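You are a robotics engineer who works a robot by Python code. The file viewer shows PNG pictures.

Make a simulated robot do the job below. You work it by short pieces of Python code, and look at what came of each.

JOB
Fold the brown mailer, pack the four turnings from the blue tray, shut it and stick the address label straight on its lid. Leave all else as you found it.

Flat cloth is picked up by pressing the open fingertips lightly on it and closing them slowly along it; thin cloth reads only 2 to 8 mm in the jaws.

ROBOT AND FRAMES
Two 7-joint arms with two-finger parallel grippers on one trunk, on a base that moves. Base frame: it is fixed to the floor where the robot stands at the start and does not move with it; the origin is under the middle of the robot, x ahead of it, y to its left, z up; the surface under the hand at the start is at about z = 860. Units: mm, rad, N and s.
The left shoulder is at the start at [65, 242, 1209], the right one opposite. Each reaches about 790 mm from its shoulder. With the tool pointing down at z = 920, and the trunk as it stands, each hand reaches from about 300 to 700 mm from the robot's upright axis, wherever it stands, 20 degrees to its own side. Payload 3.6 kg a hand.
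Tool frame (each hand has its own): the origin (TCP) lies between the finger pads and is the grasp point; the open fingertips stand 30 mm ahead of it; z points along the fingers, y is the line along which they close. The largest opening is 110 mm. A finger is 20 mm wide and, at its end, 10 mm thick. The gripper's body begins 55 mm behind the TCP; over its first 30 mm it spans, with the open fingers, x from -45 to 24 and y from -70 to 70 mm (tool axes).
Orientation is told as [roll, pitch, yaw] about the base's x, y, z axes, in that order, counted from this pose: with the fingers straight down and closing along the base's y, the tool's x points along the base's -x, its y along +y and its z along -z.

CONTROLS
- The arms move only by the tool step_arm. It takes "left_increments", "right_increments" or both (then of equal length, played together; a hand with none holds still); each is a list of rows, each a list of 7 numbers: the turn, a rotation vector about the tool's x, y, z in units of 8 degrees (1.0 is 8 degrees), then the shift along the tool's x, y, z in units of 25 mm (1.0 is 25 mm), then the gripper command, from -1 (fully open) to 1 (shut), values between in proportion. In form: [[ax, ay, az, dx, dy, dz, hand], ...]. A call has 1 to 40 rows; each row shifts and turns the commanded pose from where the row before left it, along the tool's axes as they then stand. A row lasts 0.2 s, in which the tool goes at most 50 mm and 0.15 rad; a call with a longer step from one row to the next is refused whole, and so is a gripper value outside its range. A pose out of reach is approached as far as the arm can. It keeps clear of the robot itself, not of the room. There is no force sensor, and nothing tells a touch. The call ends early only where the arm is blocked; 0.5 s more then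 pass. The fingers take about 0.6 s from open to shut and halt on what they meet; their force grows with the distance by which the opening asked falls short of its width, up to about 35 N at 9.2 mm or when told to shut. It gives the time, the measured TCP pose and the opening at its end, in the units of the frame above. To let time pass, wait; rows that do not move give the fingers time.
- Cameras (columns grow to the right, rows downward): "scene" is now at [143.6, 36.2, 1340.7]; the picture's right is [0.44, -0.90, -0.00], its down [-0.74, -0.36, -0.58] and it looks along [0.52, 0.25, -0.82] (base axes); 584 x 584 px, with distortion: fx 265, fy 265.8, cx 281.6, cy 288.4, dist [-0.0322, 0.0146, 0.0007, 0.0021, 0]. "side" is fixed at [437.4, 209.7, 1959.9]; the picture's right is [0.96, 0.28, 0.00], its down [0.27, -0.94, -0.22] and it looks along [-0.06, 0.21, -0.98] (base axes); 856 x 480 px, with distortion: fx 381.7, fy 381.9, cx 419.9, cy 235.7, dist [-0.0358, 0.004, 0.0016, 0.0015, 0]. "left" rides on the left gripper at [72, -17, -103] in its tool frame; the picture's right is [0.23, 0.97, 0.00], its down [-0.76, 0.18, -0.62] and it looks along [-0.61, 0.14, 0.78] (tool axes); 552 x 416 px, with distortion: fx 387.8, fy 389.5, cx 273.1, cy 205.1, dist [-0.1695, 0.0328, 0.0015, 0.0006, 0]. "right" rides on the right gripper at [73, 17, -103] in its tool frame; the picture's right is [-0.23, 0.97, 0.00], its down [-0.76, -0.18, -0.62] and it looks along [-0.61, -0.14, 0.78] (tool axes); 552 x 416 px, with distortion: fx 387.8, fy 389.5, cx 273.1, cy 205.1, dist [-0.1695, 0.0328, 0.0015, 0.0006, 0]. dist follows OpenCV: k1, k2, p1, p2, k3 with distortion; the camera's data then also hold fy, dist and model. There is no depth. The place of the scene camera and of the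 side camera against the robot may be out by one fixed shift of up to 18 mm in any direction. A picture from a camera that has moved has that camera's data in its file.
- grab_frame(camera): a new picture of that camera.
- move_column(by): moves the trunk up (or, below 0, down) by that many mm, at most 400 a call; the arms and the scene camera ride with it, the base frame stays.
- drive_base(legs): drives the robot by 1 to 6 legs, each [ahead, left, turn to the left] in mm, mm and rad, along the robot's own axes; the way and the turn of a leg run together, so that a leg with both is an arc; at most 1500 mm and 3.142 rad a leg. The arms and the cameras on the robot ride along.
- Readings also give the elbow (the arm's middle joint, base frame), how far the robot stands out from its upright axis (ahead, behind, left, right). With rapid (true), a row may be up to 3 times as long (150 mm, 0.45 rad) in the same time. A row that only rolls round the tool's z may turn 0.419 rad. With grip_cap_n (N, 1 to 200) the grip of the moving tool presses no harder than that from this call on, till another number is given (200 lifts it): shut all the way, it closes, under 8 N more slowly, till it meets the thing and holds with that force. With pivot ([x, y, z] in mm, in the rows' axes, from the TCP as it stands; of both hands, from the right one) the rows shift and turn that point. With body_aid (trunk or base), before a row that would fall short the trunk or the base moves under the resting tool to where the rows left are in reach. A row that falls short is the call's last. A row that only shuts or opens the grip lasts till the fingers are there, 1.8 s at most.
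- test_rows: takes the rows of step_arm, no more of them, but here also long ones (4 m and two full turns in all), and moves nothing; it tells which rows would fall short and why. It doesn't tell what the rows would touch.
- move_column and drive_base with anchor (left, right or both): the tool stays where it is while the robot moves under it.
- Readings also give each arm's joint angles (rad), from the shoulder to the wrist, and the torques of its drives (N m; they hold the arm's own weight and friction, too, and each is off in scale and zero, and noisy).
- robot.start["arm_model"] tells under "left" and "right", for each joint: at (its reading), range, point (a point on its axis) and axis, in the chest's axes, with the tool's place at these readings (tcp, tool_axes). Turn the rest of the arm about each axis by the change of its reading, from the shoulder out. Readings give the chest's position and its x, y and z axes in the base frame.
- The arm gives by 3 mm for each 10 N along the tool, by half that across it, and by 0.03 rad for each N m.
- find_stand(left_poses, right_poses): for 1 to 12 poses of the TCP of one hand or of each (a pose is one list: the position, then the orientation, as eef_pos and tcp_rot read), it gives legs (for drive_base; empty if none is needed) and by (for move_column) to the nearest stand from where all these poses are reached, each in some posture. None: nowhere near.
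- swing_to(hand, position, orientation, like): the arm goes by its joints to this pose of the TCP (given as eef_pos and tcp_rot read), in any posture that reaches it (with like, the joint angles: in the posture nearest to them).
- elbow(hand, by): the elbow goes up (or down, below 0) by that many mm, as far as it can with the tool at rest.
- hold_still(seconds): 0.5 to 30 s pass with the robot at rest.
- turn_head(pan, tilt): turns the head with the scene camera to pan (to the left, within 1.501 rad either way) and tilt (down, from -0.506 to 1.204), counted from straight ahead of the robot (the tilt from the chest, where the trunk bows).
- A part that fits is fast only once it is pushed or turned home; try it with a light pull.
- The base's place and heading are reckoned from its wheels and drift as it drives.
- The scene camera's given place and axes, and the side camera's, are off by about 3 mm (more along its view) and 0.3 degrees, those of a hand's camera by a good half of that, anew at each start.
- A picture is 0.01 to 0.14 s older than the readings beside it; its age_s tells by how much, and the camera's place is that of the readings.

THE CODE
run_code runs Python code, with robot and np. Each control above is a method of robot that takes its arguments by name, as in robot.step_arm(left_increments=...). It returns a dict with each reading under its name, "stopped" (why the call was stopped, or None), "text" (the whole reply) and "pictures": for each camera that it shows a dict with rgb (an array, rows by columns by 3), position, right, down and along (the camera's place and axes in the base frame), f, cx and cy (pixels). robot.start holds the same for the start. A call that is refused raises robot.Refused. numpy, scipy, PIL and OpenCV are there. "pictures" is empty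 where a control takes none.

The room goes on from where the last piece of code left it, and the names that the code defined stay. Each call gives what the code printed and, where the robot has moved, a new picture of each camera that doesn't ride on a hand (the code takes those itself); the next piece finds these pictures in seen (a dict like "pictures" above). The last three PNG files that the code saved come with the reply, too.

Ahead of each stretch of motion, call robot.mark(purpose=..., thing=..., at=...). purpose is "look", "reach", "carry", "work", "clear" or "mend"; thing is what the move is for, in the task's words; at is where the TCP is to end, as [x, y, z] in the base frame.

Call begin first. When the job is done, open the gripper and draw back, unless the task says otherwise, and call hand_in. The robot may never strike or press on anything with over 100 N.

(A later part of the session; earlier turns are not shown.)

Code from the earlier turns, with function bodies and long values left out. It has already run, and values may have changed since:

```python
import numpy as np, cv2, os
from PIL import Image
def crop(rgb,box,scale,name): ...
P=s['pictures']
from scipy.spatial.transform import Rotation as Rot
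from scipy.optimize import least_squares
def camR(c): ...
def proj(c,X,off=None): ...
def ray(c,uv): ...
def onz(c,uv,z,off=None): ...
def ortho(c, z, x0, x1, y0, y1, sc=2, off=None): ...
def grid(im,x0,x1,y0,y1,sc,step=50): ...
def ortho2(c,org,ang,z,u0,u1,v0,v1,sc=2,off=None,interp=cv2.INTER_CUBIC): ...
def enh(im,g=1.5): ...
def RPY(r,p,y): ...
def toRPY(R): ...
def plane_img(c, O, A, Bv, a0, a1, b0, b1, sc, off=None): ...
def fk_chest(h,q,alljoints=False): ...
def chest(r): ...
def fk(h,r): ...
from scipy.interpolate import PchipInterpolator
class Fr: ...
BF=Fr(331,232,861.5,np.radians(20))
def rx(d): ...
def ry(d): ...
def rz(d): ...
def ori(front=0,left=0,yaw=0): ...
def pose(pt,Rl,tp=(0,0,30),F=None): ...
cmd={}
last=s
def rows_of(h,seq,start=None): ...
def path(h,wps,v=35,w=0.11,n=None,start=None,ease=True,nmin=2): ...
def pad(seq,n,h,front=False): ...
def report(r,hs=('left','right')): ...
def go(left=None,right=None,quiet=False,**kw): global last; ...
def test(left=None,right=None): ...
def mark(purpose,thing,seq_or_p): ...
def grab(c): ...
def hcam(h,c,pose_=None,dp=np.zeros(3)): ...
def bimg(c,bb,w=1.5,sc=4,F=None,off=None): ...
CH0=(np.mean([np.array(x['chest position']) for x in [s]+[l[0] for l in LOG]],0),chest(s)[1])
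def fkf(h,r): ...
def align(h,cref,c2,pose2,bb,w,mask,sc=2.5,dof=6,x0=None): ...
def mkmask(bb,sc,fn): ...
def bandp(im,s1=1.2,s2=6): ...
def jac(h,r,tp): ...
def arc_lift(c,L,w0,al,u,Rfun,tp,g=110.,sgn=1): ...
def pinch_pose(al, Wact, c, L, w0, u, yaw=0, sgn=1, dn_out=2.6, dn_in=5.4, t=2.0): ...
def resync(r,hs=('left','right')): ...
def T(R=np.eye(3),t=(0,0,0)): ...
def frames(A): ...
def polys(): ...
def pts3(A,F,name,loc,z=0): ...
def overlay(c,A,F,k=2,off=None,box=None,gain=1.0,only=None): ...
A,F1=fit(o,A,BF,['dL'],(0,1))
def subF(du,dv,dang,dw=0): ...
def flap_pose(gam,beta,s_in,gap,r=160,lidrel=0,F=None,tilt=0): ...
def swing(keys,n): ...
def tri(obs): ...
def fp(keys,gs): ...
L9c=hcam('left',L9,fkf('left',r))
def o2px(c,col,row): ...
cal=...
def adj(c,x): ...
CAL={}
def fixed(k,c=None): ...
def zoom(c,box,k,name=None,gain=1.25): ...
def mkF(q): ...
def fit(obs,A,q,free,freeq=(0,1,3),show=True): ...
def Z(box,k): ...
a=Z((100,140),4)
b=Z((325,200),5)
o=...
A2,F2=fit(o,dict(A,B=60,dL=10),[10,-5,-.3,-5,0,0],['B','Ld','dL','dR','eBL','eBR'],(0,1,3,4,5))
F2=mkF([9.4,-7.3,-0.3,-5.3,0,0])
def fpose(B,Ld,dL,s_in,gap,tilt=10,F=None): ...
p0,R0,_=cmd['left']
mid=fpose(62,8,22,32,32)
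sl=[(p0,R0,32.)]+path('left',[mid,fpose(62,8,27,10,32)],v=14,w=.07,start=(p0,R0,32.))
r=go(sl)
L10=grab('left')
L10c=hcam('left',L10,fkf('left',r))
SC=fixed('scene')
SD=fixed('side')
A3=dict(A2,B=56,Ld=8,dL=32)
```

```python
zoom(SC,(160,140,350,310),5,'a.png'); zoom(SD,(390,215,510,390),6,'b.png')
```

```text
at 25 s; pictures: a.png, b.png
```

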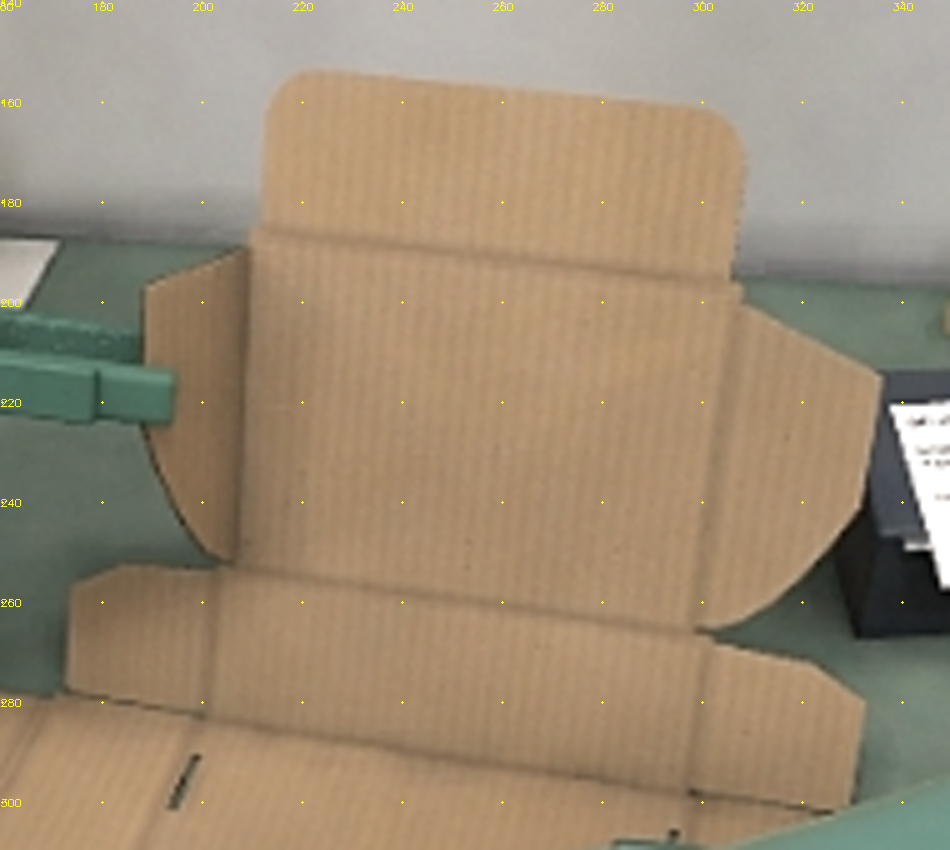

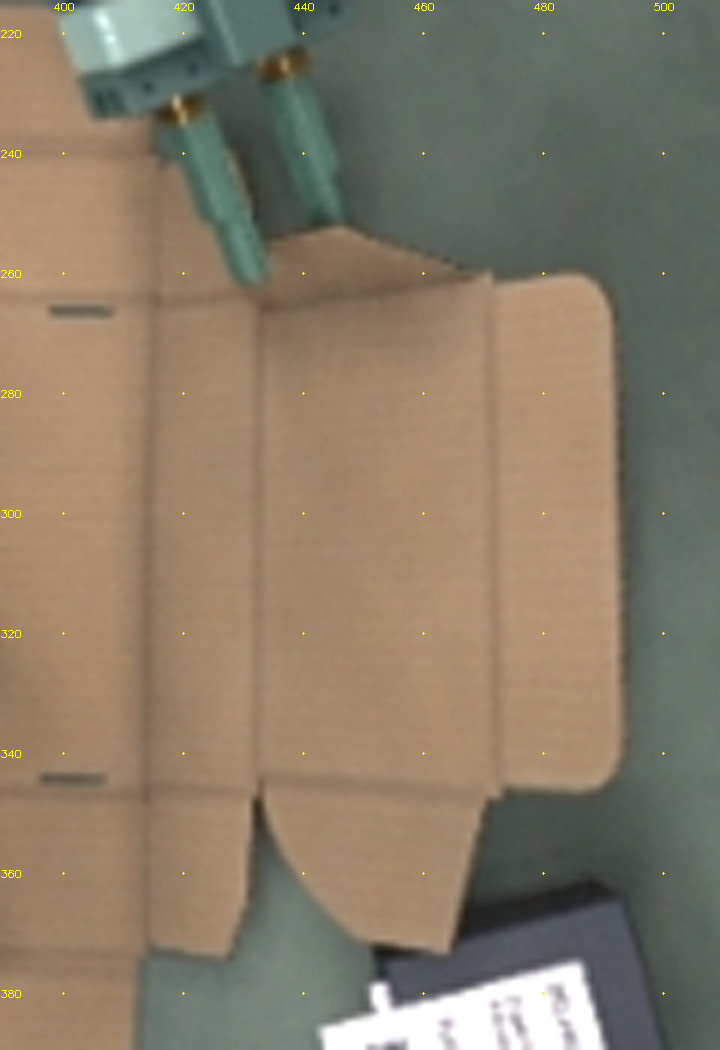

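```python
a=Z((160,140),5); b=Z((390,215),6)
o=[(SC,'eBL',(53.5,68.5),a(70,584)),(SC,'eBR',(53.5,-68.5),a(865,702)),(SC,'dL',(114.5,60.8),a(146,288)),(SC,'dR',(114.5,-60.8),a(882,378)),(SC,'Ld',(142.5,105),a(251,231)),(SC,'Ld',(142.5,-105),a(742,283)),(SC,'Ld',(0,-105),a(698,632)),(SC,'base',(54,108.5),a(197,756)),
(SD,'eBR',(53.5,-68.5),b(229,957)),(SD,'dR',(114.5,-60.8),b(451,954)),(SD,'dL',(114.5,60.8),b(343,226)),(SD,'Ld',(142.5,-105),b(502,797)),(SD,'Ld',(142.5,105),b(490,272)),(SD,'base',(39,108.5),b(81,311)),(SD,'base',(39,-108.5),b(73,778)),
(L10c,'dL',(63,60.8),((1122-700)*416/675,175*416/675)),(L10c,'dL',(114.5,60.8),((1146-700)*416/675,368*416/675))]
A3,F3=fit(o,dict(A2,B=45,dL=60),F2.q,['B','Ld','dL'])
p,R=fkf('left',last)
for y in (16,-16):
    for x in (10,-10):
        X=F3.l(p+R@[x,y,30]); print((np.linalg.inv(frames(A3)['dL'])@np.r_[X,1])[:3],(np.linalg.inv(frames(A3)['Ld'])@np.r_[X,1])[:3])
```

```text
{'B': 46.8, 'Ld': 2.6, 'dL': 73.0} frame [ 8.4 -7.2 -0.3 -4.7  0.   0. ] res [0.5 0.6 1.  0.5 0.9 0.6 0.6 0.4 0.2 0.2 0.4 0.5 0.2 0.5 0.4 0.7 2. ]
[76.11 39.75 -6.25] [ 76.11 122.6   36.18]
[95.06 44.1  -1.56] [ 95.06 119.39  41.72]
[65.88 60.96 15.41] [ 65.88 108.09  62.81]
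[84.83 65.31 20.1 ] [ 84.83 104.88  68.34]
at 25 s; pictures: none, as the robot has not moved
```

```python
F3=mkF([8.4,-7.2,-0.3,-4.8,0,0])
def fpose(B,Ld,dL,s_in,gap,tilt=25,r=148,F=None): return flap_pose(B,dL,s_in,gap,lidrel=Ld,F=F or F3,tilt=tilt,r=r)
for tilt in (15,25,35):
    w1=fpose(42,-1,52,38,56,tilt=(10+tilt)/2,r=156); w2=fpose(40,-2,53,12,56,tilt)
    s1=path('left',[w1,w2],v=14,w=.09)
    s2=path('left',[fpose(60,0,40,12,0,tilt),fpose(85,-12,15,12,0,tilt),fpose(110,-35,-20,12,0,tilt),fpose(90,-15,0,12,0,tilt)],start=s1[-1],v=20,w=.1)
    print(tilt,len(s1),len(s2)); test(s1+s2)
```

```text
15 13 23
left hand would fall short: row 29, 30, 31 (row 29: joint 5 at its end (1 is at the shoulder); short by 2.0 mm and 0.087 rad; another posture of the arm reaches the last pose; with body_aid the robot looks for a place from which the rows are in reach)
25 14 23
left hand would fall short: row 30, 31, 32 (row 30: joint 5 at its end (1 is at the shoulder); short by 2.0 mm and 0.07 rad; another posture of the arm reaches the last pose; with body_aid the robot looks for a place from which the rows are in reach)
35 15 23
left hand would fall short: row 32, 33 (row 32: joint 5 at its end (1 is at the shoulder); short by 2.0 mm and 0.105 rad; another posture of the arm reaches the last pose; with body_aid the robot looks for a place from which the rows are in reach)
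at 25 s; pictures: scene, side
```

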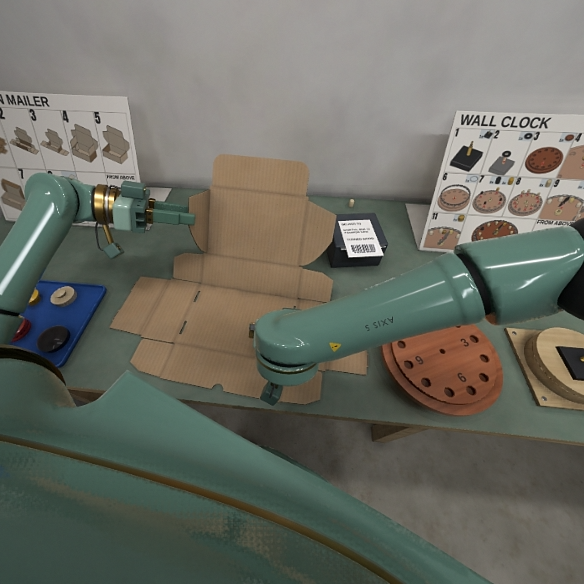

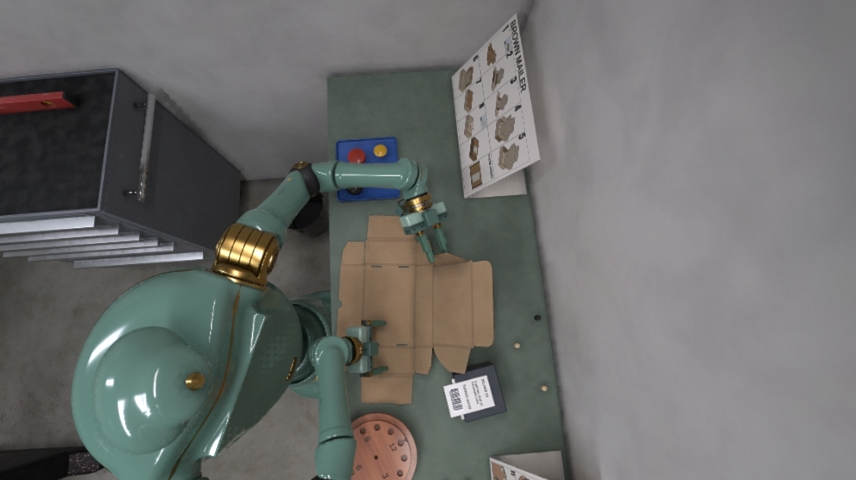

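```python
def ik(h,p,R,q0,elb=None,CH=None):
    cp,cR=CH or CH0; pt=cR.T@(p-cp); Rt=cR.T@R
    def f(q):
        a,b,J=fk_chest(h,q,True)
        e=np.r_[a-pt,200*Rot.from_matrix(b@Rt.T).as_rotvec()]
        if elb is not None: return np.r_[e,.3*((cp+cR@J[3][0])[2]-elb)]
        return np.r_[e,.5*(q-q0)]
    r=least_squares(f,np.array(q0,float)); a,b,J=fk_chest(h,r.x,True)
    return r.x,np.abs(r.fun[:6]).max(),cp+cR@J[3][0]
q0=np.array(last['left_joint angles'])
print(BF.l(CH0[0]+CH0[1]@fk_chest('left',q0,True)[2][3][0]),BF.l(last['left_elbow']))
for st in ((40,-2,53),(85,-12,15),(110,-35,0),(110,-35,-10),(110,-35,-20),(100,-10,-20),(90,-15,0)):
    p,R,_=fpose(*st,12,0,25); print(st,'wrist',BF.l(p-190*R[:,2]).round())
    for e in (120,170,230,300):
        q,err,el=ik('left',p,R,q0,861+e); print('   ',q.round(2),round(err,1),BF.l(el).round())
```

```text
[-188.36  331.7   144.25] [-188.28  330.32  144.8 ]
(40, -2, 53) wrist [185. 211. 284.]
    [ 0.61  0.48  0.38  1.65  2.55 -3.14  1.52] 0.0 [-53. 194. 120.]
    [ 0.5   0.86  0.06  1.65  2.12 -2.12  0.84] 0.0 [-70. 288. 169.]
    [ 0.55  1.12 -0.25  1.65  2.16 -1.72  0.65] 0.0 [-72. 333. 229.]
    [ 0.98  1.34 -0.92  1.65  2.27 -1.36  0.46] 0.0 [-67. 353. 299.]
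(85, -12, 15) wrist [110. 295. 250.]
    [ 0.14  0.7   0.56  1.81  2.55 -2.18  0.05] 0.0 [-148.  291.  119.]
    [-0.05  0.93  0.47  1.81  2.54 -1.79 -0.25] 0.0 [-163.  344.  170.]
    [-0.26  1.15  0.44  1.81  2.63 -1.49 -0.5 ] 0.0 [-166.  379.  229.]
    [-0.68  1.37  0.62  1.81  2.83 -1.25 -0.8 ] 0.0 [-156.  397.  300.]
(110, -35, 0) wrist [127. 300. 232.]
    [ 0.18  0.7   0.52  1.71  2.88 -2.48  0.07] 0.0 [-140.  287.  119.]
    [ 0.01  0.93  0.39  1.71  2.8  -2.04 -0.34] 0.0 [-153.  341.  169.]
    [-0.16  1.16  0.3   1.71  2.86 -1.75 -0.64] 0.0 [-153.  375.  229.]
    [-0.45  1.41  0.34  1.71  3.04 -1.52 -0.96] 0.0 [-139.  391.  300.]
(110, -35, -10) wrist [162. 294. 222.]
    [ 0.33  0.67  0.45  1.55  3.48 -3.14  0.59] 0.1 [-108.  266.  120.]
    [ 0.2   0.93  0.23  1.55  2.98 -2.3  -0.28] 0.0 [-121.  326.  169.]
    [ 0.13  1.18  0.01  1.55  3.02 -1.97 -0.65] 0.0 [-119.  362.  230.]
    [ 0.39  1.43 -0.52  1.55  3.19 -1.74 -0.99] 0.0 [-105.  376.  299.]
(110, -35, -20) wrist [195. 282. 213.]
    [ 0.4   0.77  0.24  1.42  3.6  -3.14  0.44] 2.1 [-89. 280. 145.]
    [ 0.38  0.9   0.09  1.4   3.24 -2.64 -0.12] 0.0 [-90. 305. 169.]
    [ 0.43  1.16 -0.28  1.4   3.19 -2.22 -0.61] 0.0 [-87. 343. 229.]
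    [ 1.02  1.36 -1.19  1.4   3.34 -1.97 -0.99] 0.0 [-71. 356. 299.]
(100, -10, -20) wrist [166. 284. 241.]
    [ 0.34  0.72  0.39  1.58  3.5  -3.14  0.31] 0.8 [-103.  277.  132.]
    [ 0.25  0.92  0.23  1.58  3.03 -2.43 -0.43] 0.0 [-112.  321.  170.]
    [ 0.19  1.17  0.01  1.58  3.01 -2.06 -0.84] 0.0 [-113.  359.  229.]
    [ 0.42  1.43 -0.49  1.58  3.13 -1.81 -1.18] 0.0 [-102.  375.  299.]
(90, -15, 0) wrist [151. 298. 236.]
    [ 0.31  0.66  0.49  1.61  2.92 -2.63  0.19] 0.0 [-112.  268.  120.]
    [ 0.15  0.93  0.31  1.61  2.8  -2.1  -0.3 ] 0.0 [-129.  330.  169.]
    [ 0.04  1.18  0.14  1.61  2.88 -1.79 -0.62] 0.0 [-130.  366.  229.]
    [ 0.02  1.43 -0.11  1.61  3.07 -1.55 -0.94] 0.0 [-118.  382.  299.]
at 25 s; pictures: none, as the robot has not moved
```

```python
for tilt in (-10,0,10,20):
  for st in ((40,-2,53),(110,-10,0),(110,-25,-5),(110,-47,0),(110,-47,8),(90,-28,10)):
    p,R,_=fpose(*st,12,0,tilt,r=160-tilt*.5); best=None
    for e in (130,150,170,200,230):
        q,err,el=ik('left',p,R,q0,861+e)
        if err<.5 and (best is None or q[4]<best[0][4]): best=(q,el)
    print(tilt,st,'wrist',BF.l(p-190*R[:,2]).round(),best and (best[0].round(2),BF.l(best[1]).round()))
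```

```text
-10 (40, -2, 53) wrist [ 87. 230. 225.] (array([-0.01,  0.77,  0.37,  1.98,  1.64, -1.22,  0.43]), array([-173.,  313.,  129.]))
-10 (110, -10, 0) wrist [ 75. 322. 122.] (array([-0.2 ,  0.74,  0.45,  1.65,  3.18, -1.95, -1.06]), array([-214.,  323.,  129.]))
-10 (110, -25, -5) wrist [109. 318. 121.] (array([-0.05,  0.77,  0.36,  1.52,  3.22, -2.03, -0.74]), array([-180.,  315.,  130.]))
-10 (110, -47, 0) wrist [110. 319. 117.] (array([-0.05,  0.77,  0.35,  1.51,  3.08, -1.83, -0.5 ]), array([-180.,  315.,  130.]))
-10 (110, -47, 8) wrist [ 81. 319. 132.] (array([-0.17,  0.75,  0.45,  1.66,  2.93, -1.63, -0.55]), array([-208.,  322.,  129.]))
-10 (90, -28, 10) wrist [100. 316. 140.] (array([-0.09,  0.76,  0.42,  1.61,  2.88, -1.59, -0.52]), array([-190.,  318.,  129.]))
0 (40, -2, 53) wrist [112. 230. 247.] (array([ 0.13,  0.76,  0.34,  1.91,  1.77, -1.55,  0.55]), array([-143.,  300.,  130.]))
0 (110, -10, 0) wrist [ 70. 326. 155.] (array([-0.21,  0.73,  0.55,  1.73,  3.  , -1.94, -0.96]), array([-219.,  324.,  129.]))
0 (110, -25, -5) wrist [113. 321. 154.] (array([-0.03,  0.76,  0.43,  1.58,  3.08, -2.09, -0.61]), array([-176.,  314.,  129.]))
0 (110, -47, 0) wrist [125. 321. 147.] (array([ 0.03,  0.77,  0.39,  1.51,  2.98, -1.99, -0.31]), array([-164.,  310.,  129.]))
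0 (110, -47, 8) wrist [ 96. 321. 161.] (array([-0.1 ,  0.75,  0.49,  1.66,  2.83, -1.79, -0.36]), array([-192.,  319.,  129.]))
0 (90, -28, 10) wrist [115. 318. 169.] (array([-0.  ,  0.76,  0.45,  1.61,  2.77, -1.77, -0.32]), array([-172.,  313.,  129.]))
10 (40, -2, 53) wrist [140. 225. 265.] (array([ 0.3 ,  0.73,  0.3 ,  1.82,  1.9 , -1.91,  0.7 ]), array([-110.,  279.,  129.]))
10 (110, -10, 0) wrist [ 64. 323. 188.] (array([-0.21,  0.72,  0.62,  1.82,  2.84, -1.94, -0.84]), array([-220.,  324.,  129.]))
10 (110, -25, -5) wrist [115. 318. 187.] (array([ 0.01,  0.76,  0.48,  1.65,  2.96, -2.17, -0.47]), array([-169.,  312.,  129.]))
10 (110, -47, 0) wrist [140. 317. 176.] (array([ 0.12,  0.76,  0.41,  1.52,  2.93, -2.18, -0.11]), array([-146.,  302.,  129.]))
10 (110, -47, 8) wrist [111. 317. 191.] (array([-0.  ,  0.76,  0.5 ,  1.67,  2.77, -1.98, -0.16]), array([-172.,  313.,  129.]))
10 (90, -28, 10) wrist [131. 314. 198.] (array([ 0.1 ,  0.76,  0.46,  1.61,  2.72, -1.99, -0.11]), array([-150.,  304.,  129.]))
20 (40, -2, 53) wrist [169. 217. 279.] (array([ 0.43,  0.78,  0.18,  1.72,  2.04, -2.11,  0.82]), array([-82., 279., 149.]))
20 (110, -10, 0) wrist [ 57. 314. 219.] (array([-0.2 ,  0.72,  0.67,  1.92,  2.7 , -1.97, -0.72]), array([-218.,  324.,  130.]))
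20 (110, -25, -5) wrist [116. 308. 219.] (array([-0.01,  0.85,  0.46,  1.72,  2.86, -2.13, -0.47]), array([-164.,  329.,  149.]))
20 (110, -47, 0) wrist [153. 305. 205.] (array([ 0.17,  0.85,  0.33,  1.54,  2.9 , -2.23, -0.06]), array([-131.,  314.,  149.]))
20 (110, -47, 8) wrist [126. 306. 219.] (array([ 0.04,  0.85,  0.43,  1.68,  2.74, -2.04, -0.09]), array([-154.,  325.,  150.]))
20 (90, -28, 10) wrist [146. 303. 226.] (array([ 0.16,  0.84,  0.38,  1.61,  2.71, -2.07, -0.03]), array([-133.,  315.,  149.]))
at 25 s; pictures: none, as the robot has not moved
```

```python
w1=fpose(42,-1,52,40,56,tilt=17,r=156); w2=fpose(40,-2,53,14,56,25)
s1=path('left',[w1,w2],v=14,w=.11)
mark('mend','brown mailer (lid flap)',s1)
r=go(s1)
L11=grab('left'); L11c=hcam('left',L11,fkf('left',r)); SC=fixed('scene'); SD=fixed('side')
A4=dict(A3,B=40,Ld=-2,dL=53)
Image.fromarray(np.hstack([overlay(SC,A4,F3,k=2.5,box=(100,140,380,410)),overlay(L11c,A4,F3,k=675/416)])).save('a.png')
Image.fromarray(overlay(SD,A4,F3,k=4,box=(340,200,530,410))).save('b.png')
```

```text
t 28.3 rows 12
left cmd tip [198.4  90.7 102.6] | eef-cmd [-0.3 -0.5 -1.3] fk-cmd [ 0.7 -1.4 -0.7] rot [ 0.1 -0.1  0.4] open 56.4 q [0.599, 1.197, -0.363, 1.66, 2.185, -1.611, 0.604] elbow [-70. 342. 248.]
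at 28 s; pictures: scene, side, a.png, b.png
```

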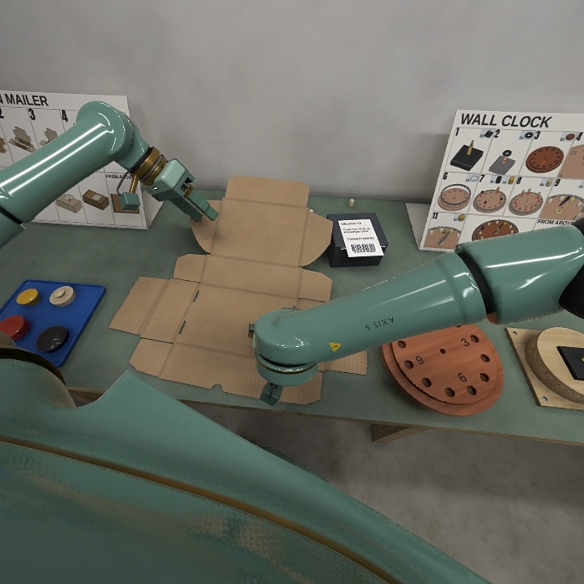

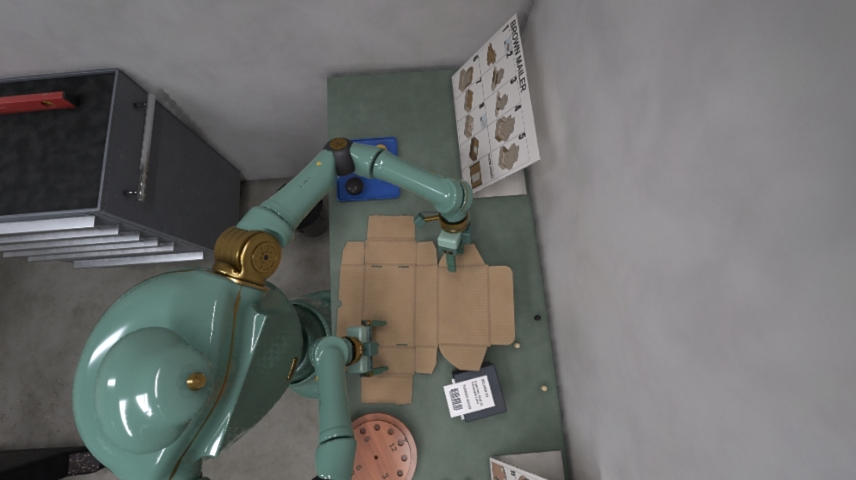

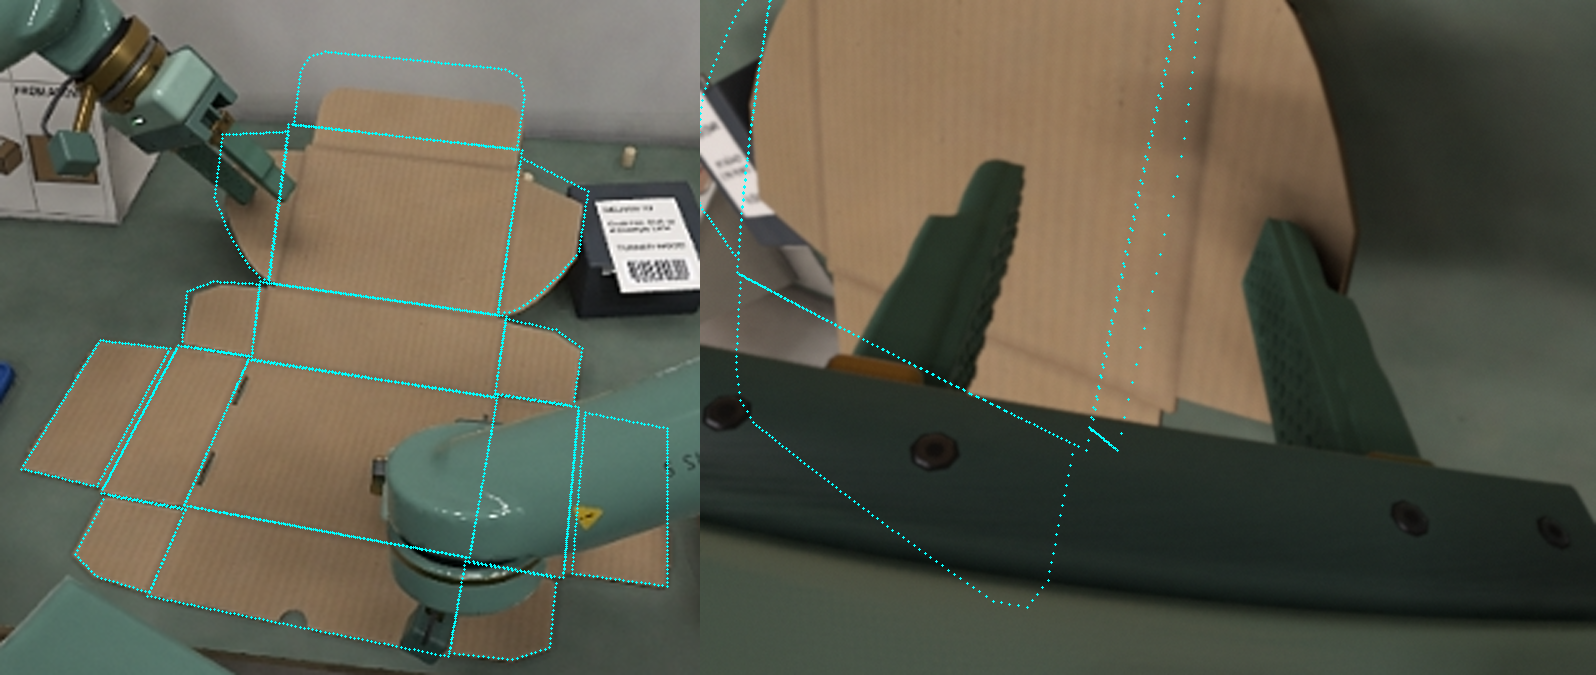

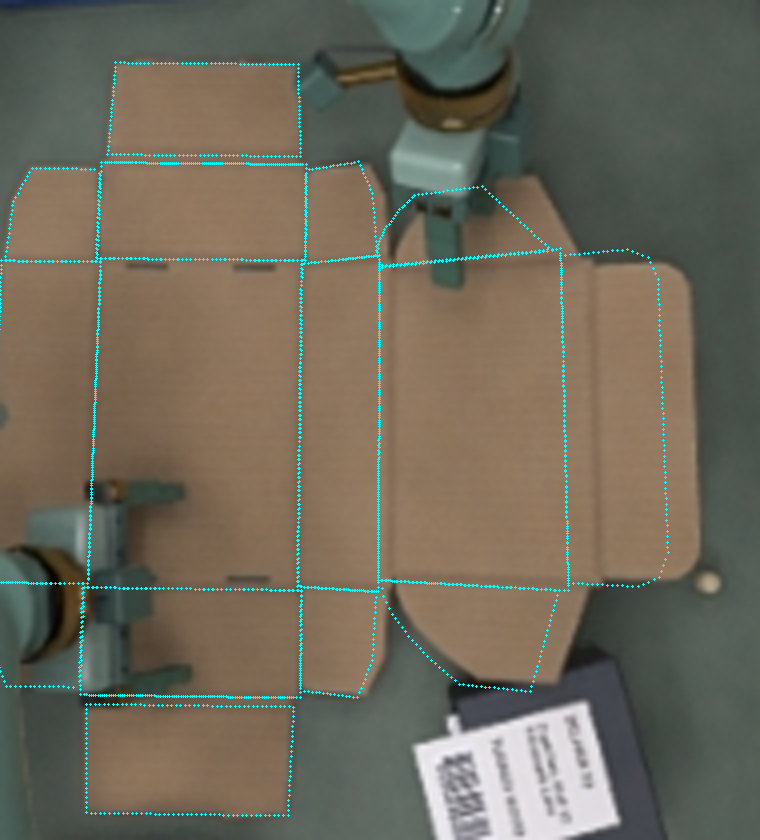

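```python
zoom(SC,(160,160,350,310),5,'a.png'); zoom(SD,(390,225,530,390),6,'b.png'); zoom(L11c,(0,0,552,300),2,'c.png',gain=1.1)
```

```text
at 28 s; pictures: a.png, b.png, c.png
```

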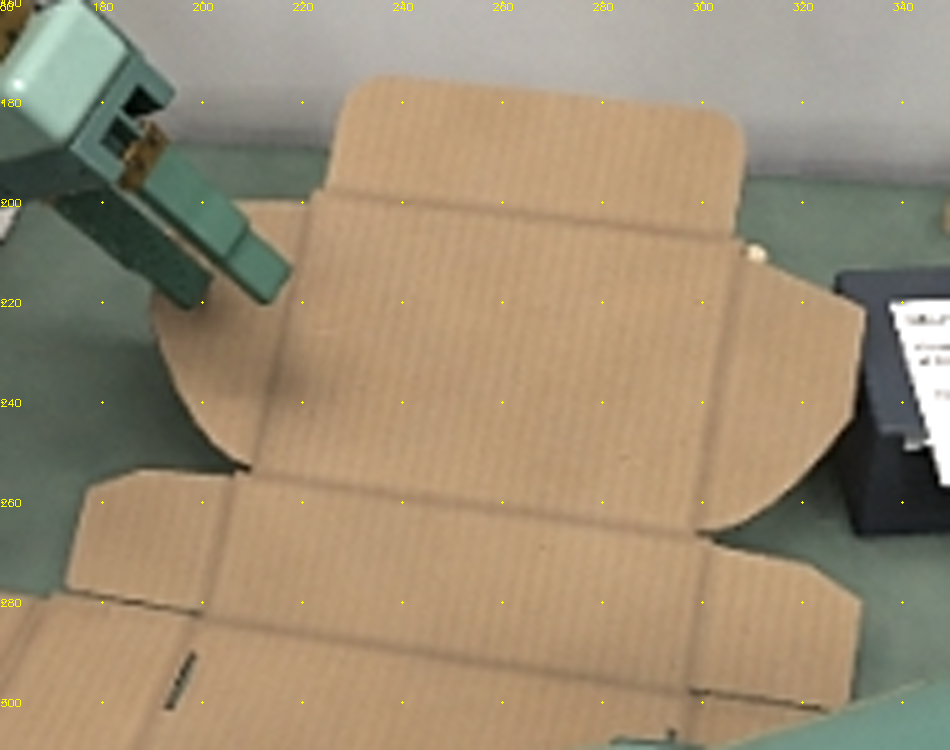

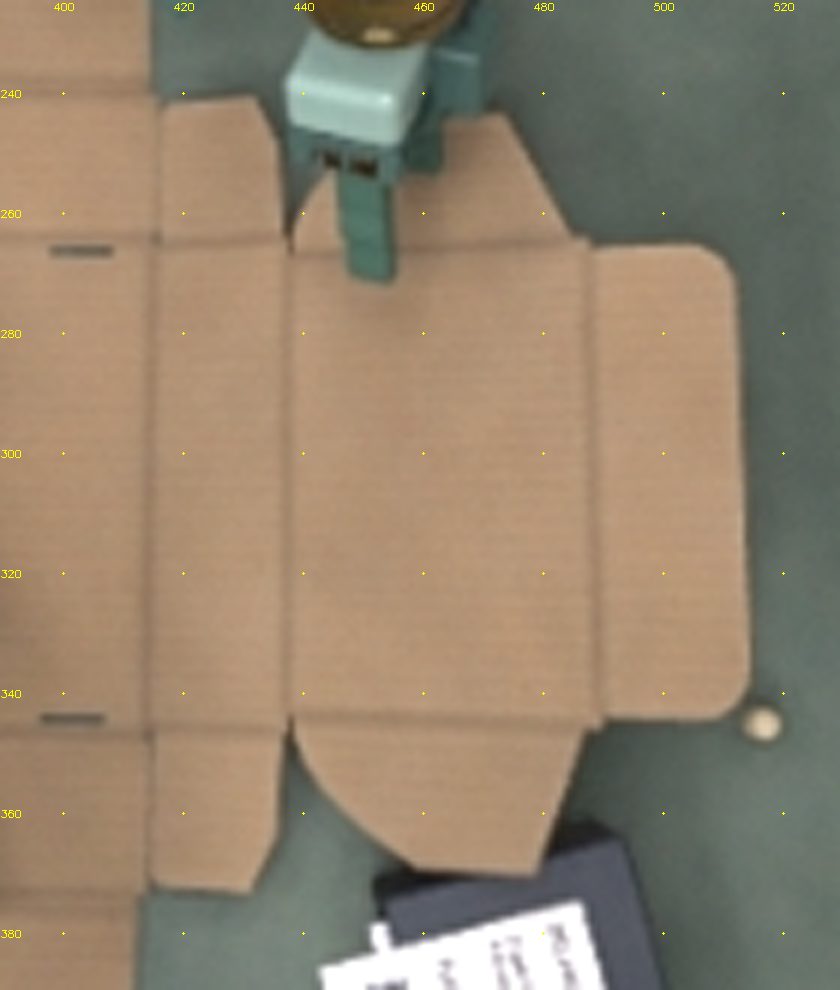

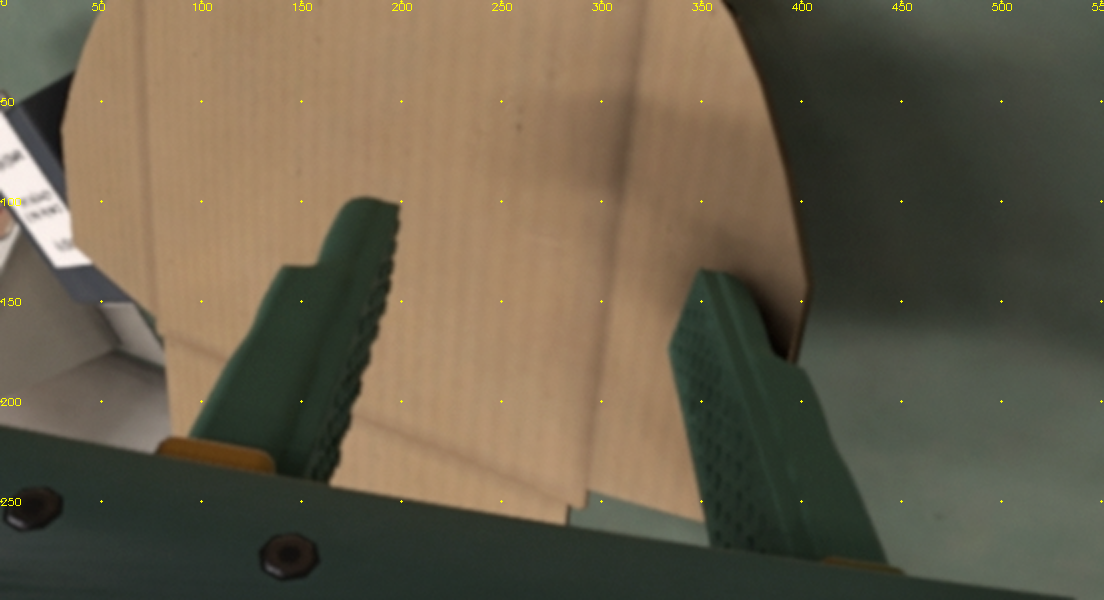

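```python
a=Z((160,160),5); b=Z((390,225),6); c=Z((0,0),2)
o=[(SC,'eBL',(53.5,68.5),a(87,488)),(SC,'eBR',(53.5,-68.5),a(862,602)),(SC,'dR',(114.5,-60.8),a(866,310)),(SC,'Ld',(142.5,105),a(312,189)),(SC,'Ld',(142.5,-105),a(743,240)),(SC,'Ld',(0,-105),a(697,534)),(SC,'base',(54,108.5),a(193,653)),
(SD,'eBR',(53.5,-68.5),b(251,893)),(SD,'eBL',(53.5,68.5),b(255,95)),(SD,'dR',(114.5,-60.8),b(539,878)),(SD,'dL',(114.5,60.8),b(504,113)),(SD,'Ld',(142.5,-105),b(604,729)),(SD,'Ld',(142.5,105),b(587,238)),(SD,'base',(39,108.5),b(81,251)),(SD,'base',(39,-108.5),b(73,719)),
(L11c,'dL',(63,60.8),c(808,288)),(L11c,'Ld',(142.5,105),c(585,506)),(L11c,'Ld',(136,105),c(588,489))]
A4,F4=fit(o,dict(A3,B=30,dL=35,Ld=-5),F3.q,['B','Ld','dL','dR'])
p,R=fkf('left',last)
def inpanel(A,F,n,X): return (np.linalg.inv(frames(A)[n])@np.r_[F.l(X),1])[:3]
for y,z in ((38,28),(37,10),(43,2)):
    for x in (10,-10): print(inpanel(A4,F4,'dL',p+R@[x,y,z]))
print(BF.l(pts3(A4,F4,'dR',[(63,-60.8),(114.5,-60.8)])))
for nm,u1,u2 in (('disp top far-left',(286+41.5,213.5),(493.5,363.5)),('disp near-left',(338,246),(453,374.5)),('label far-left',(338,219.8),(486.3,375)),('label near-left',(348,257.3),(443,385.7)),('label near right',(383.4,255.3),(451,417.5)),('label far right',(369.4,219.2),(495,405.5))):
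    print(nm,BF.l(tri([(fixed('scene',P['scene']),u1),(SD,u2)])))
```

```text
{'B': 26.6, 'Ld': -1.1, 'dL': 28.2, 'dR': 0.8} frame [10.4 -5.1 -0.3 -5.   0.   0. ] res [1.2 1.4 0.4 0.5 0.6 0.8 0.8 0.8 0.5 0.7 0.8 0.5 0.8 1.1 0.9 0.2 0.7 2.3]
[65.11 49.19  4.58]
[84.32 43.62  4.56]
[69.47 64.22 13.53]
[88.68 58.65 13.52]
[72.21 73.67 11.75]
[91.42 68.1  11.73]
[[ 188.52 -187.18   60.7 ]
 [ 234.82 -191.25   82.89]]
disp top far-left [ 273.36 -180.09   74.71]
disp near-left [ 167.05 -200.65   75.36]
label far-left [ 251.66 -205.42   76.05]
label near-left [ 139.56 -223.89   72.13]
label near right [ 153.11 -300.14   71.93]
label far right [ 266.21 -280.69   72.16]
at 28 s; pictures: none, as the robot has not moved
```

```python
F4=mkF([9.8,-6.3,-0.3,-5.0,0,0]); F3=F4
Md=frames(A4)['dL']; sd_=F4.R@Md[:3,1]; nd_=F4.R@Md[:3,2]
p0,R0,_=cmd['left']
wA=(p0+34*sd_+14*nd_,R0,62.)
s1=path('left',[wA,fpose(29,-1,36,78,70),fpose(29,-1,36,14,70)],v=20,w=.11)
mark('mend','brown mailer (lid flap)',s1)
r=go(s1)
L12=grab('left'); L12c=hcam('left',L12,fkf('left',r)); SC=fixed('scene'); SD=fixed('side')
A5=dict(A4,B=29,Ld=-1,dL=36)
Image.fromarray(np.hstack([overlay(SC,A5,F4,k=2.5,box=(100,140,380,410)),overlay(L12c,A5,F4,k=675/416)])).save('a.png')
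```

```text
t 31.0 rows 11
left cmd tip [218.4  92.2  78.5] | eef-cmd [ 0.2 -0.4 -0.1] fk-cmd [-0.2 -1.2 -0.9] rot [ 0.2 -0.2  0.1] open 69.2 q [0.829, 0.974, -0.473, 1.117, 2.539, -2.012, 0.41] elbow [-29. 289. 219.]
at 31 s; pictures: scene, side, a.png
```

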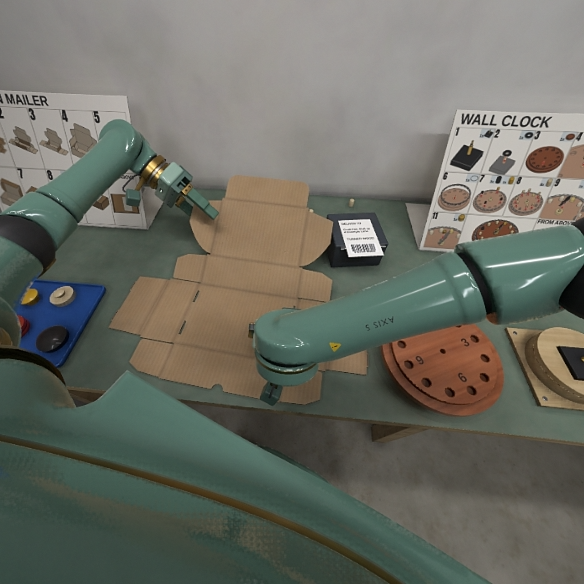

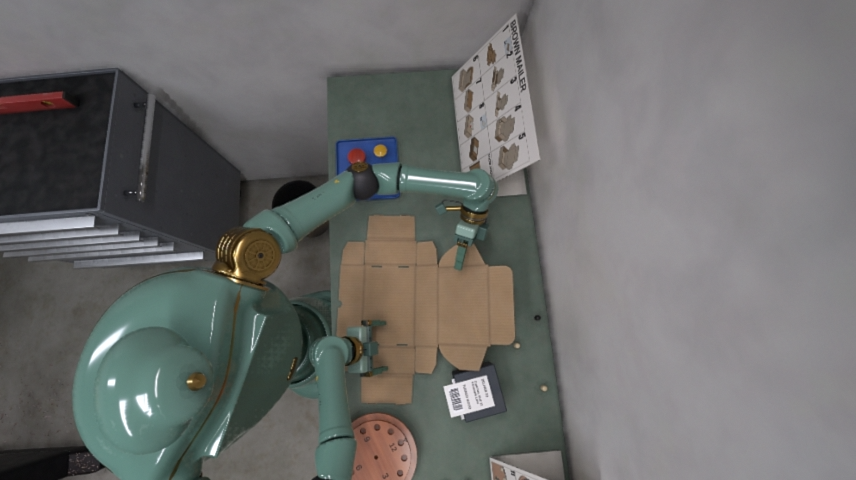

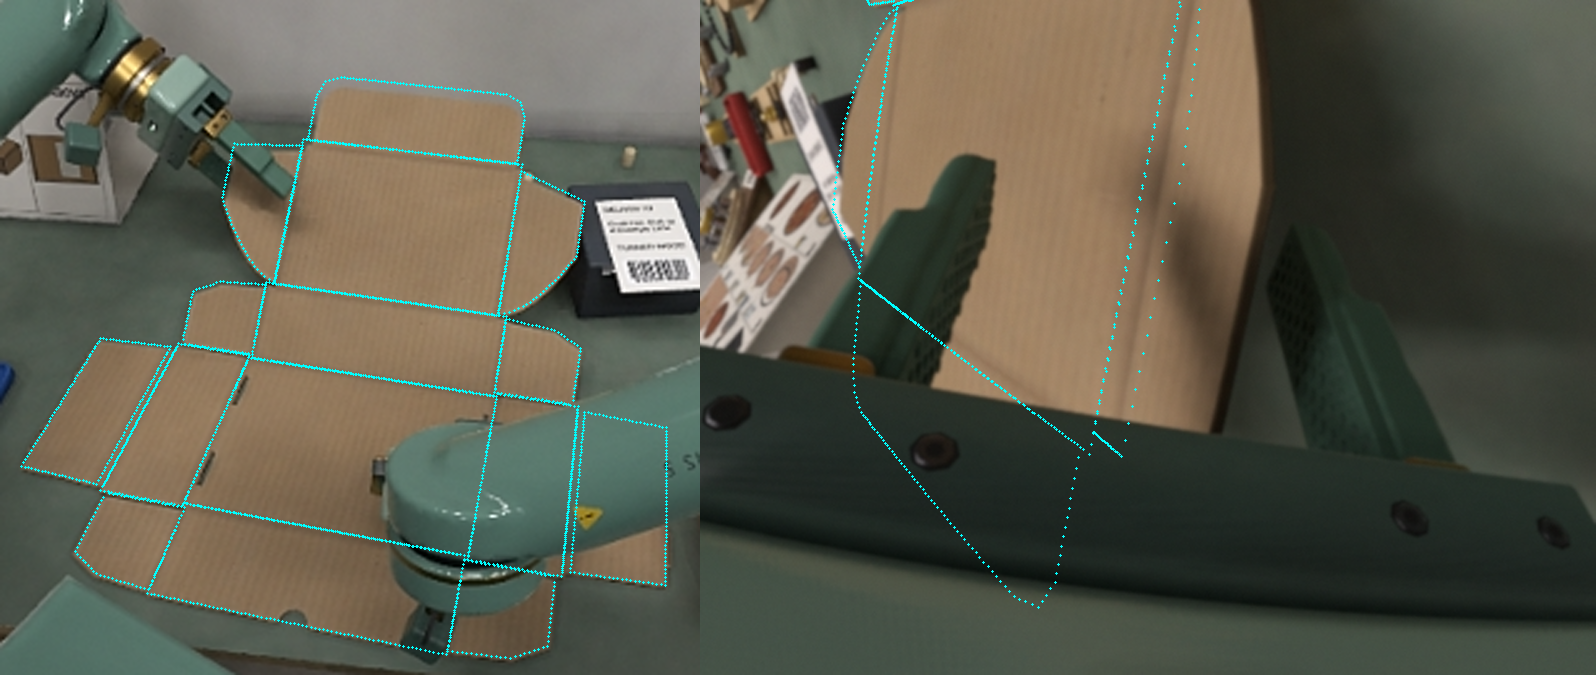

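```python
s1=path('left',[fpose(27,-1,29,12,22)],n=3)
s1+=[fpose(27,-1,29,12,0)]*3
def chain(keys,n,s_in=12,gap=0,**k):
    K=np.array(keys,float); t=np.r_[0,np.cumsum(np.abs(np.diff(K,axis=0))@[1,.6,.6])]
    xx=np.linspace(0,1,400); vel=np.minimum(1,np.minimum(xx,1-xx)/(2/n)+.2); c=np.r_[0,np.cumsum(vel[1:])]
    tt=np.interp(np.arange(1,n+1)/n,xx,c/c[-1])*t[-1]
    return [fpose(*PchipInterpolator(t,K)(x),s_in,gap,**k) for x in tt]
s2=chain([(27,-1,29),(55,7,26),(95,7,12),(124,3,6)],22)
r=test(s1+s2)
if 'every row' in r['text']:
    mark('work','brown mailer (back wall)',s2)
    r=go(s1,grip_cap_n=25)
    r=go(s2)
    L13=grab('left'); L13c=hcam('left',L13,fkf('left',r)); SC=fixed('scene'); SD=fixed('side')
    A6=dict(A4,B=124,Ld=3,dL=6)
    Image.fromarray(np.hstack([overlay(SC,A6,F4,k=2.5,box=(80,160,380,430)),overlay(SD,A6,F4,k=3,box=(300,190,480,415))])).save('a.png')
    print(r['left_joint torques'],r['right_joint torques']); report(r,['right'])
```

```text
every row is in reach
t 34.0 rows 6
left cmd tip [222.   91.1  71.9] | eef-cmd [ 1.2  0.4 -1.3] fk-cmd [ 0.5  0.1 -1.4] rot [ 0.2 -0.1  0.3] open 2.5 q [0.915, 0.892, -0.506, 0.885, 2.663, -2.175, 0.356] elbow [-12. 266. 217.]
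t 39.0 rows 22
left cmd tip [  6.  111.4 120.3] | eef-cmd [-3.2 -1.   1.8] fk-cmd [-2.2 -0.8  2.8] rot [ 0.3 -0.7  0.7] open 2.5 q [-0.37, 0.323, 0.913, 2.175, 2.525, -1.922, -1.19] elbow [-318.  255.   85.]
[-1.88, 5.81, 2.15, 3.57, -0.37, -0.22, 0.11] [6.59, 0.87, 1.85, 0.33, 0.73, -0.24, -0.02]
right cmd tip [ -11.1 -115.8    3.6] | eef-cmd [ 0.7 -0.8  3. ] fk-cmd [ 1.8 -0.8  4.5] rot [-0.  -0.4  0.1] open 109.9 q [1.735, -0.239, -2.101, 1.862, -2.676, 1.45, -1.534] elbow [-100. -362.  341.]
at 39 s; pictures: scene, side, a.png
```

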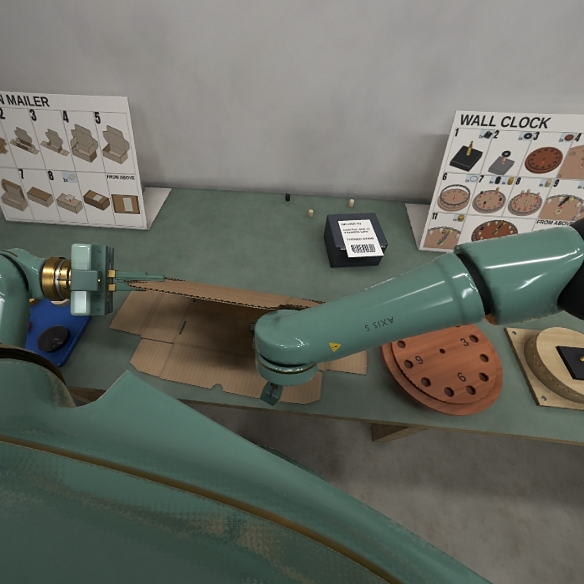

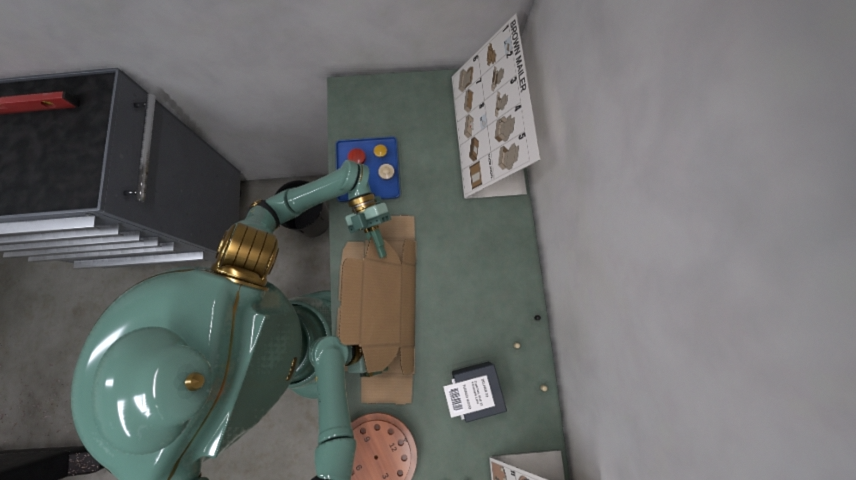

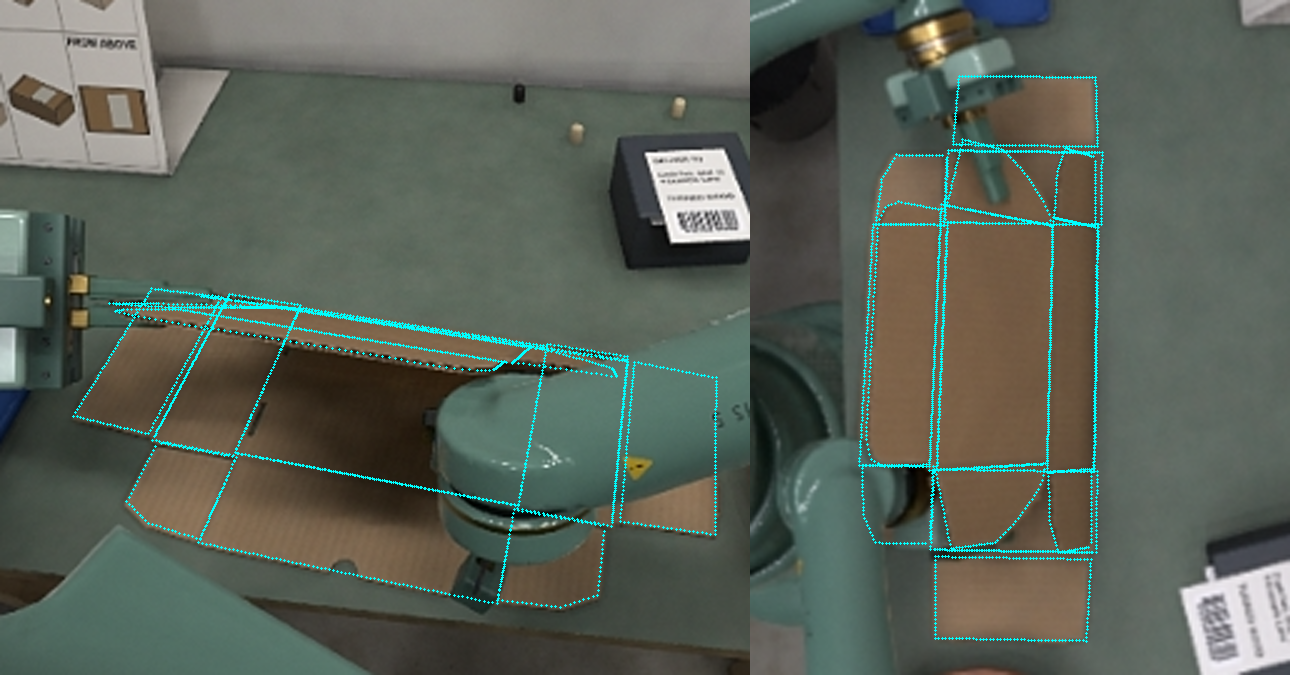

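```python
s2=chain([(124,3,6),(108,2,4),(92,0,10)],8)
s2+=[fpose(91,0,10,12,30),fpose(90,0,10,12,60),fpose(90,0,10,12,80),fpose(90,0,10,12,80)]
mark('work','brown mailer (back wall)',s2)
r=go(s2)
L14=grab('left'); L14c=hcam('left',L14,fkf('left',r)); SC=fixed('scene'); SD=fixed('side')
A7=dict(A4,B=80,Ld=3,dL=28)
Image.fromarray(np.hstack([overlay(SC,A7,F4,k=2.5,box=(80,140,380,410)),overlay(L14c,A7,F4,k=675/416)])).save('a.png')
```

```text
t 41.4 rows 12
left cmd tip [ 90.6 103.9 148.7] | eef-cmd [ 0.5 -1.  -2. ] fk-cmd [ 0.5 -1.3  0.3] rot [ 0.3 -0.1 -0.1] open 80.5 q [-0.225, 0.867, 0.611, 1.922, 2.534, -1.703, -0.6] elbow [-202.  348.  161.]
at 41 s; pictures: scene, side, a.png
```

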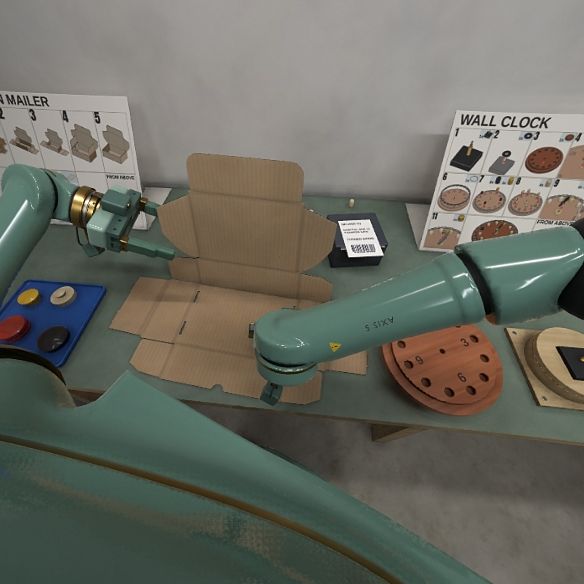

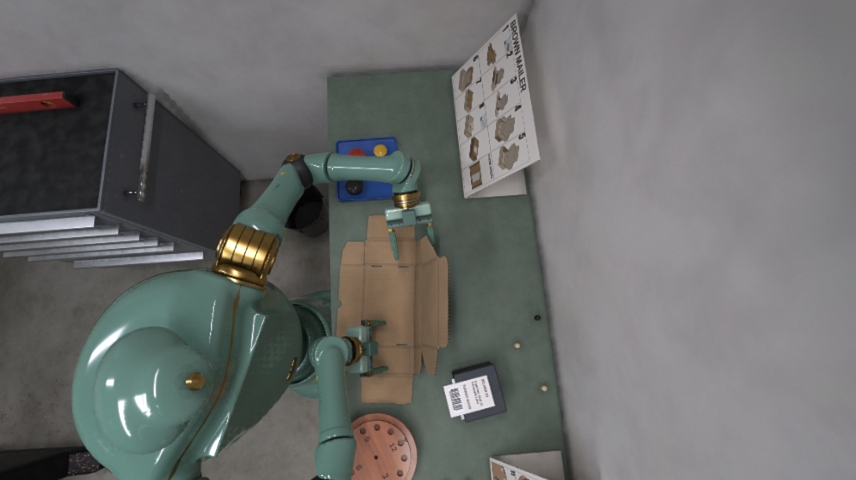

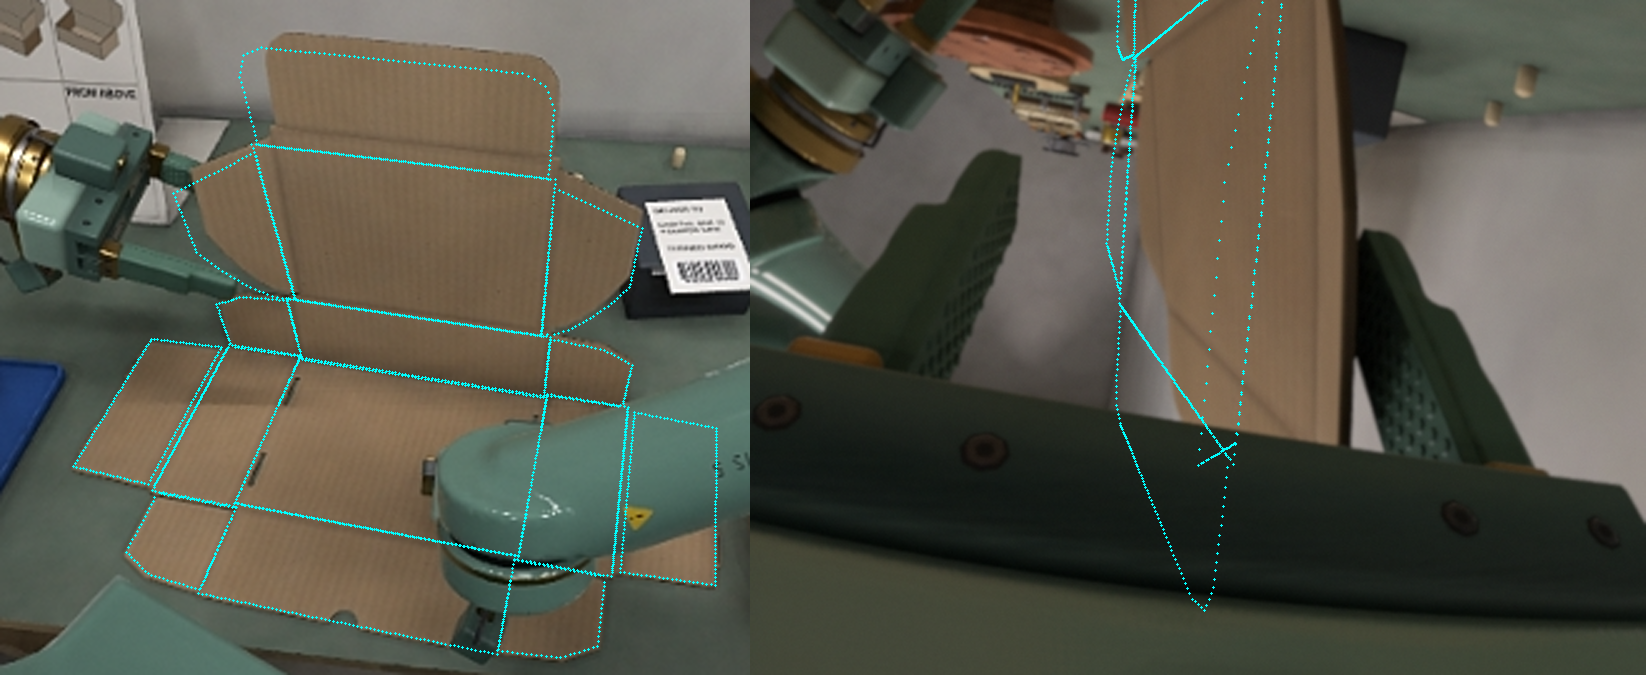

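```python
zoom(SC,(140,145,350,310),5,'a.png'); zoom(SD,(385,205,470,390),6,'b.png')
```

```text
at 41 s; pictures: a.png, b.png
```

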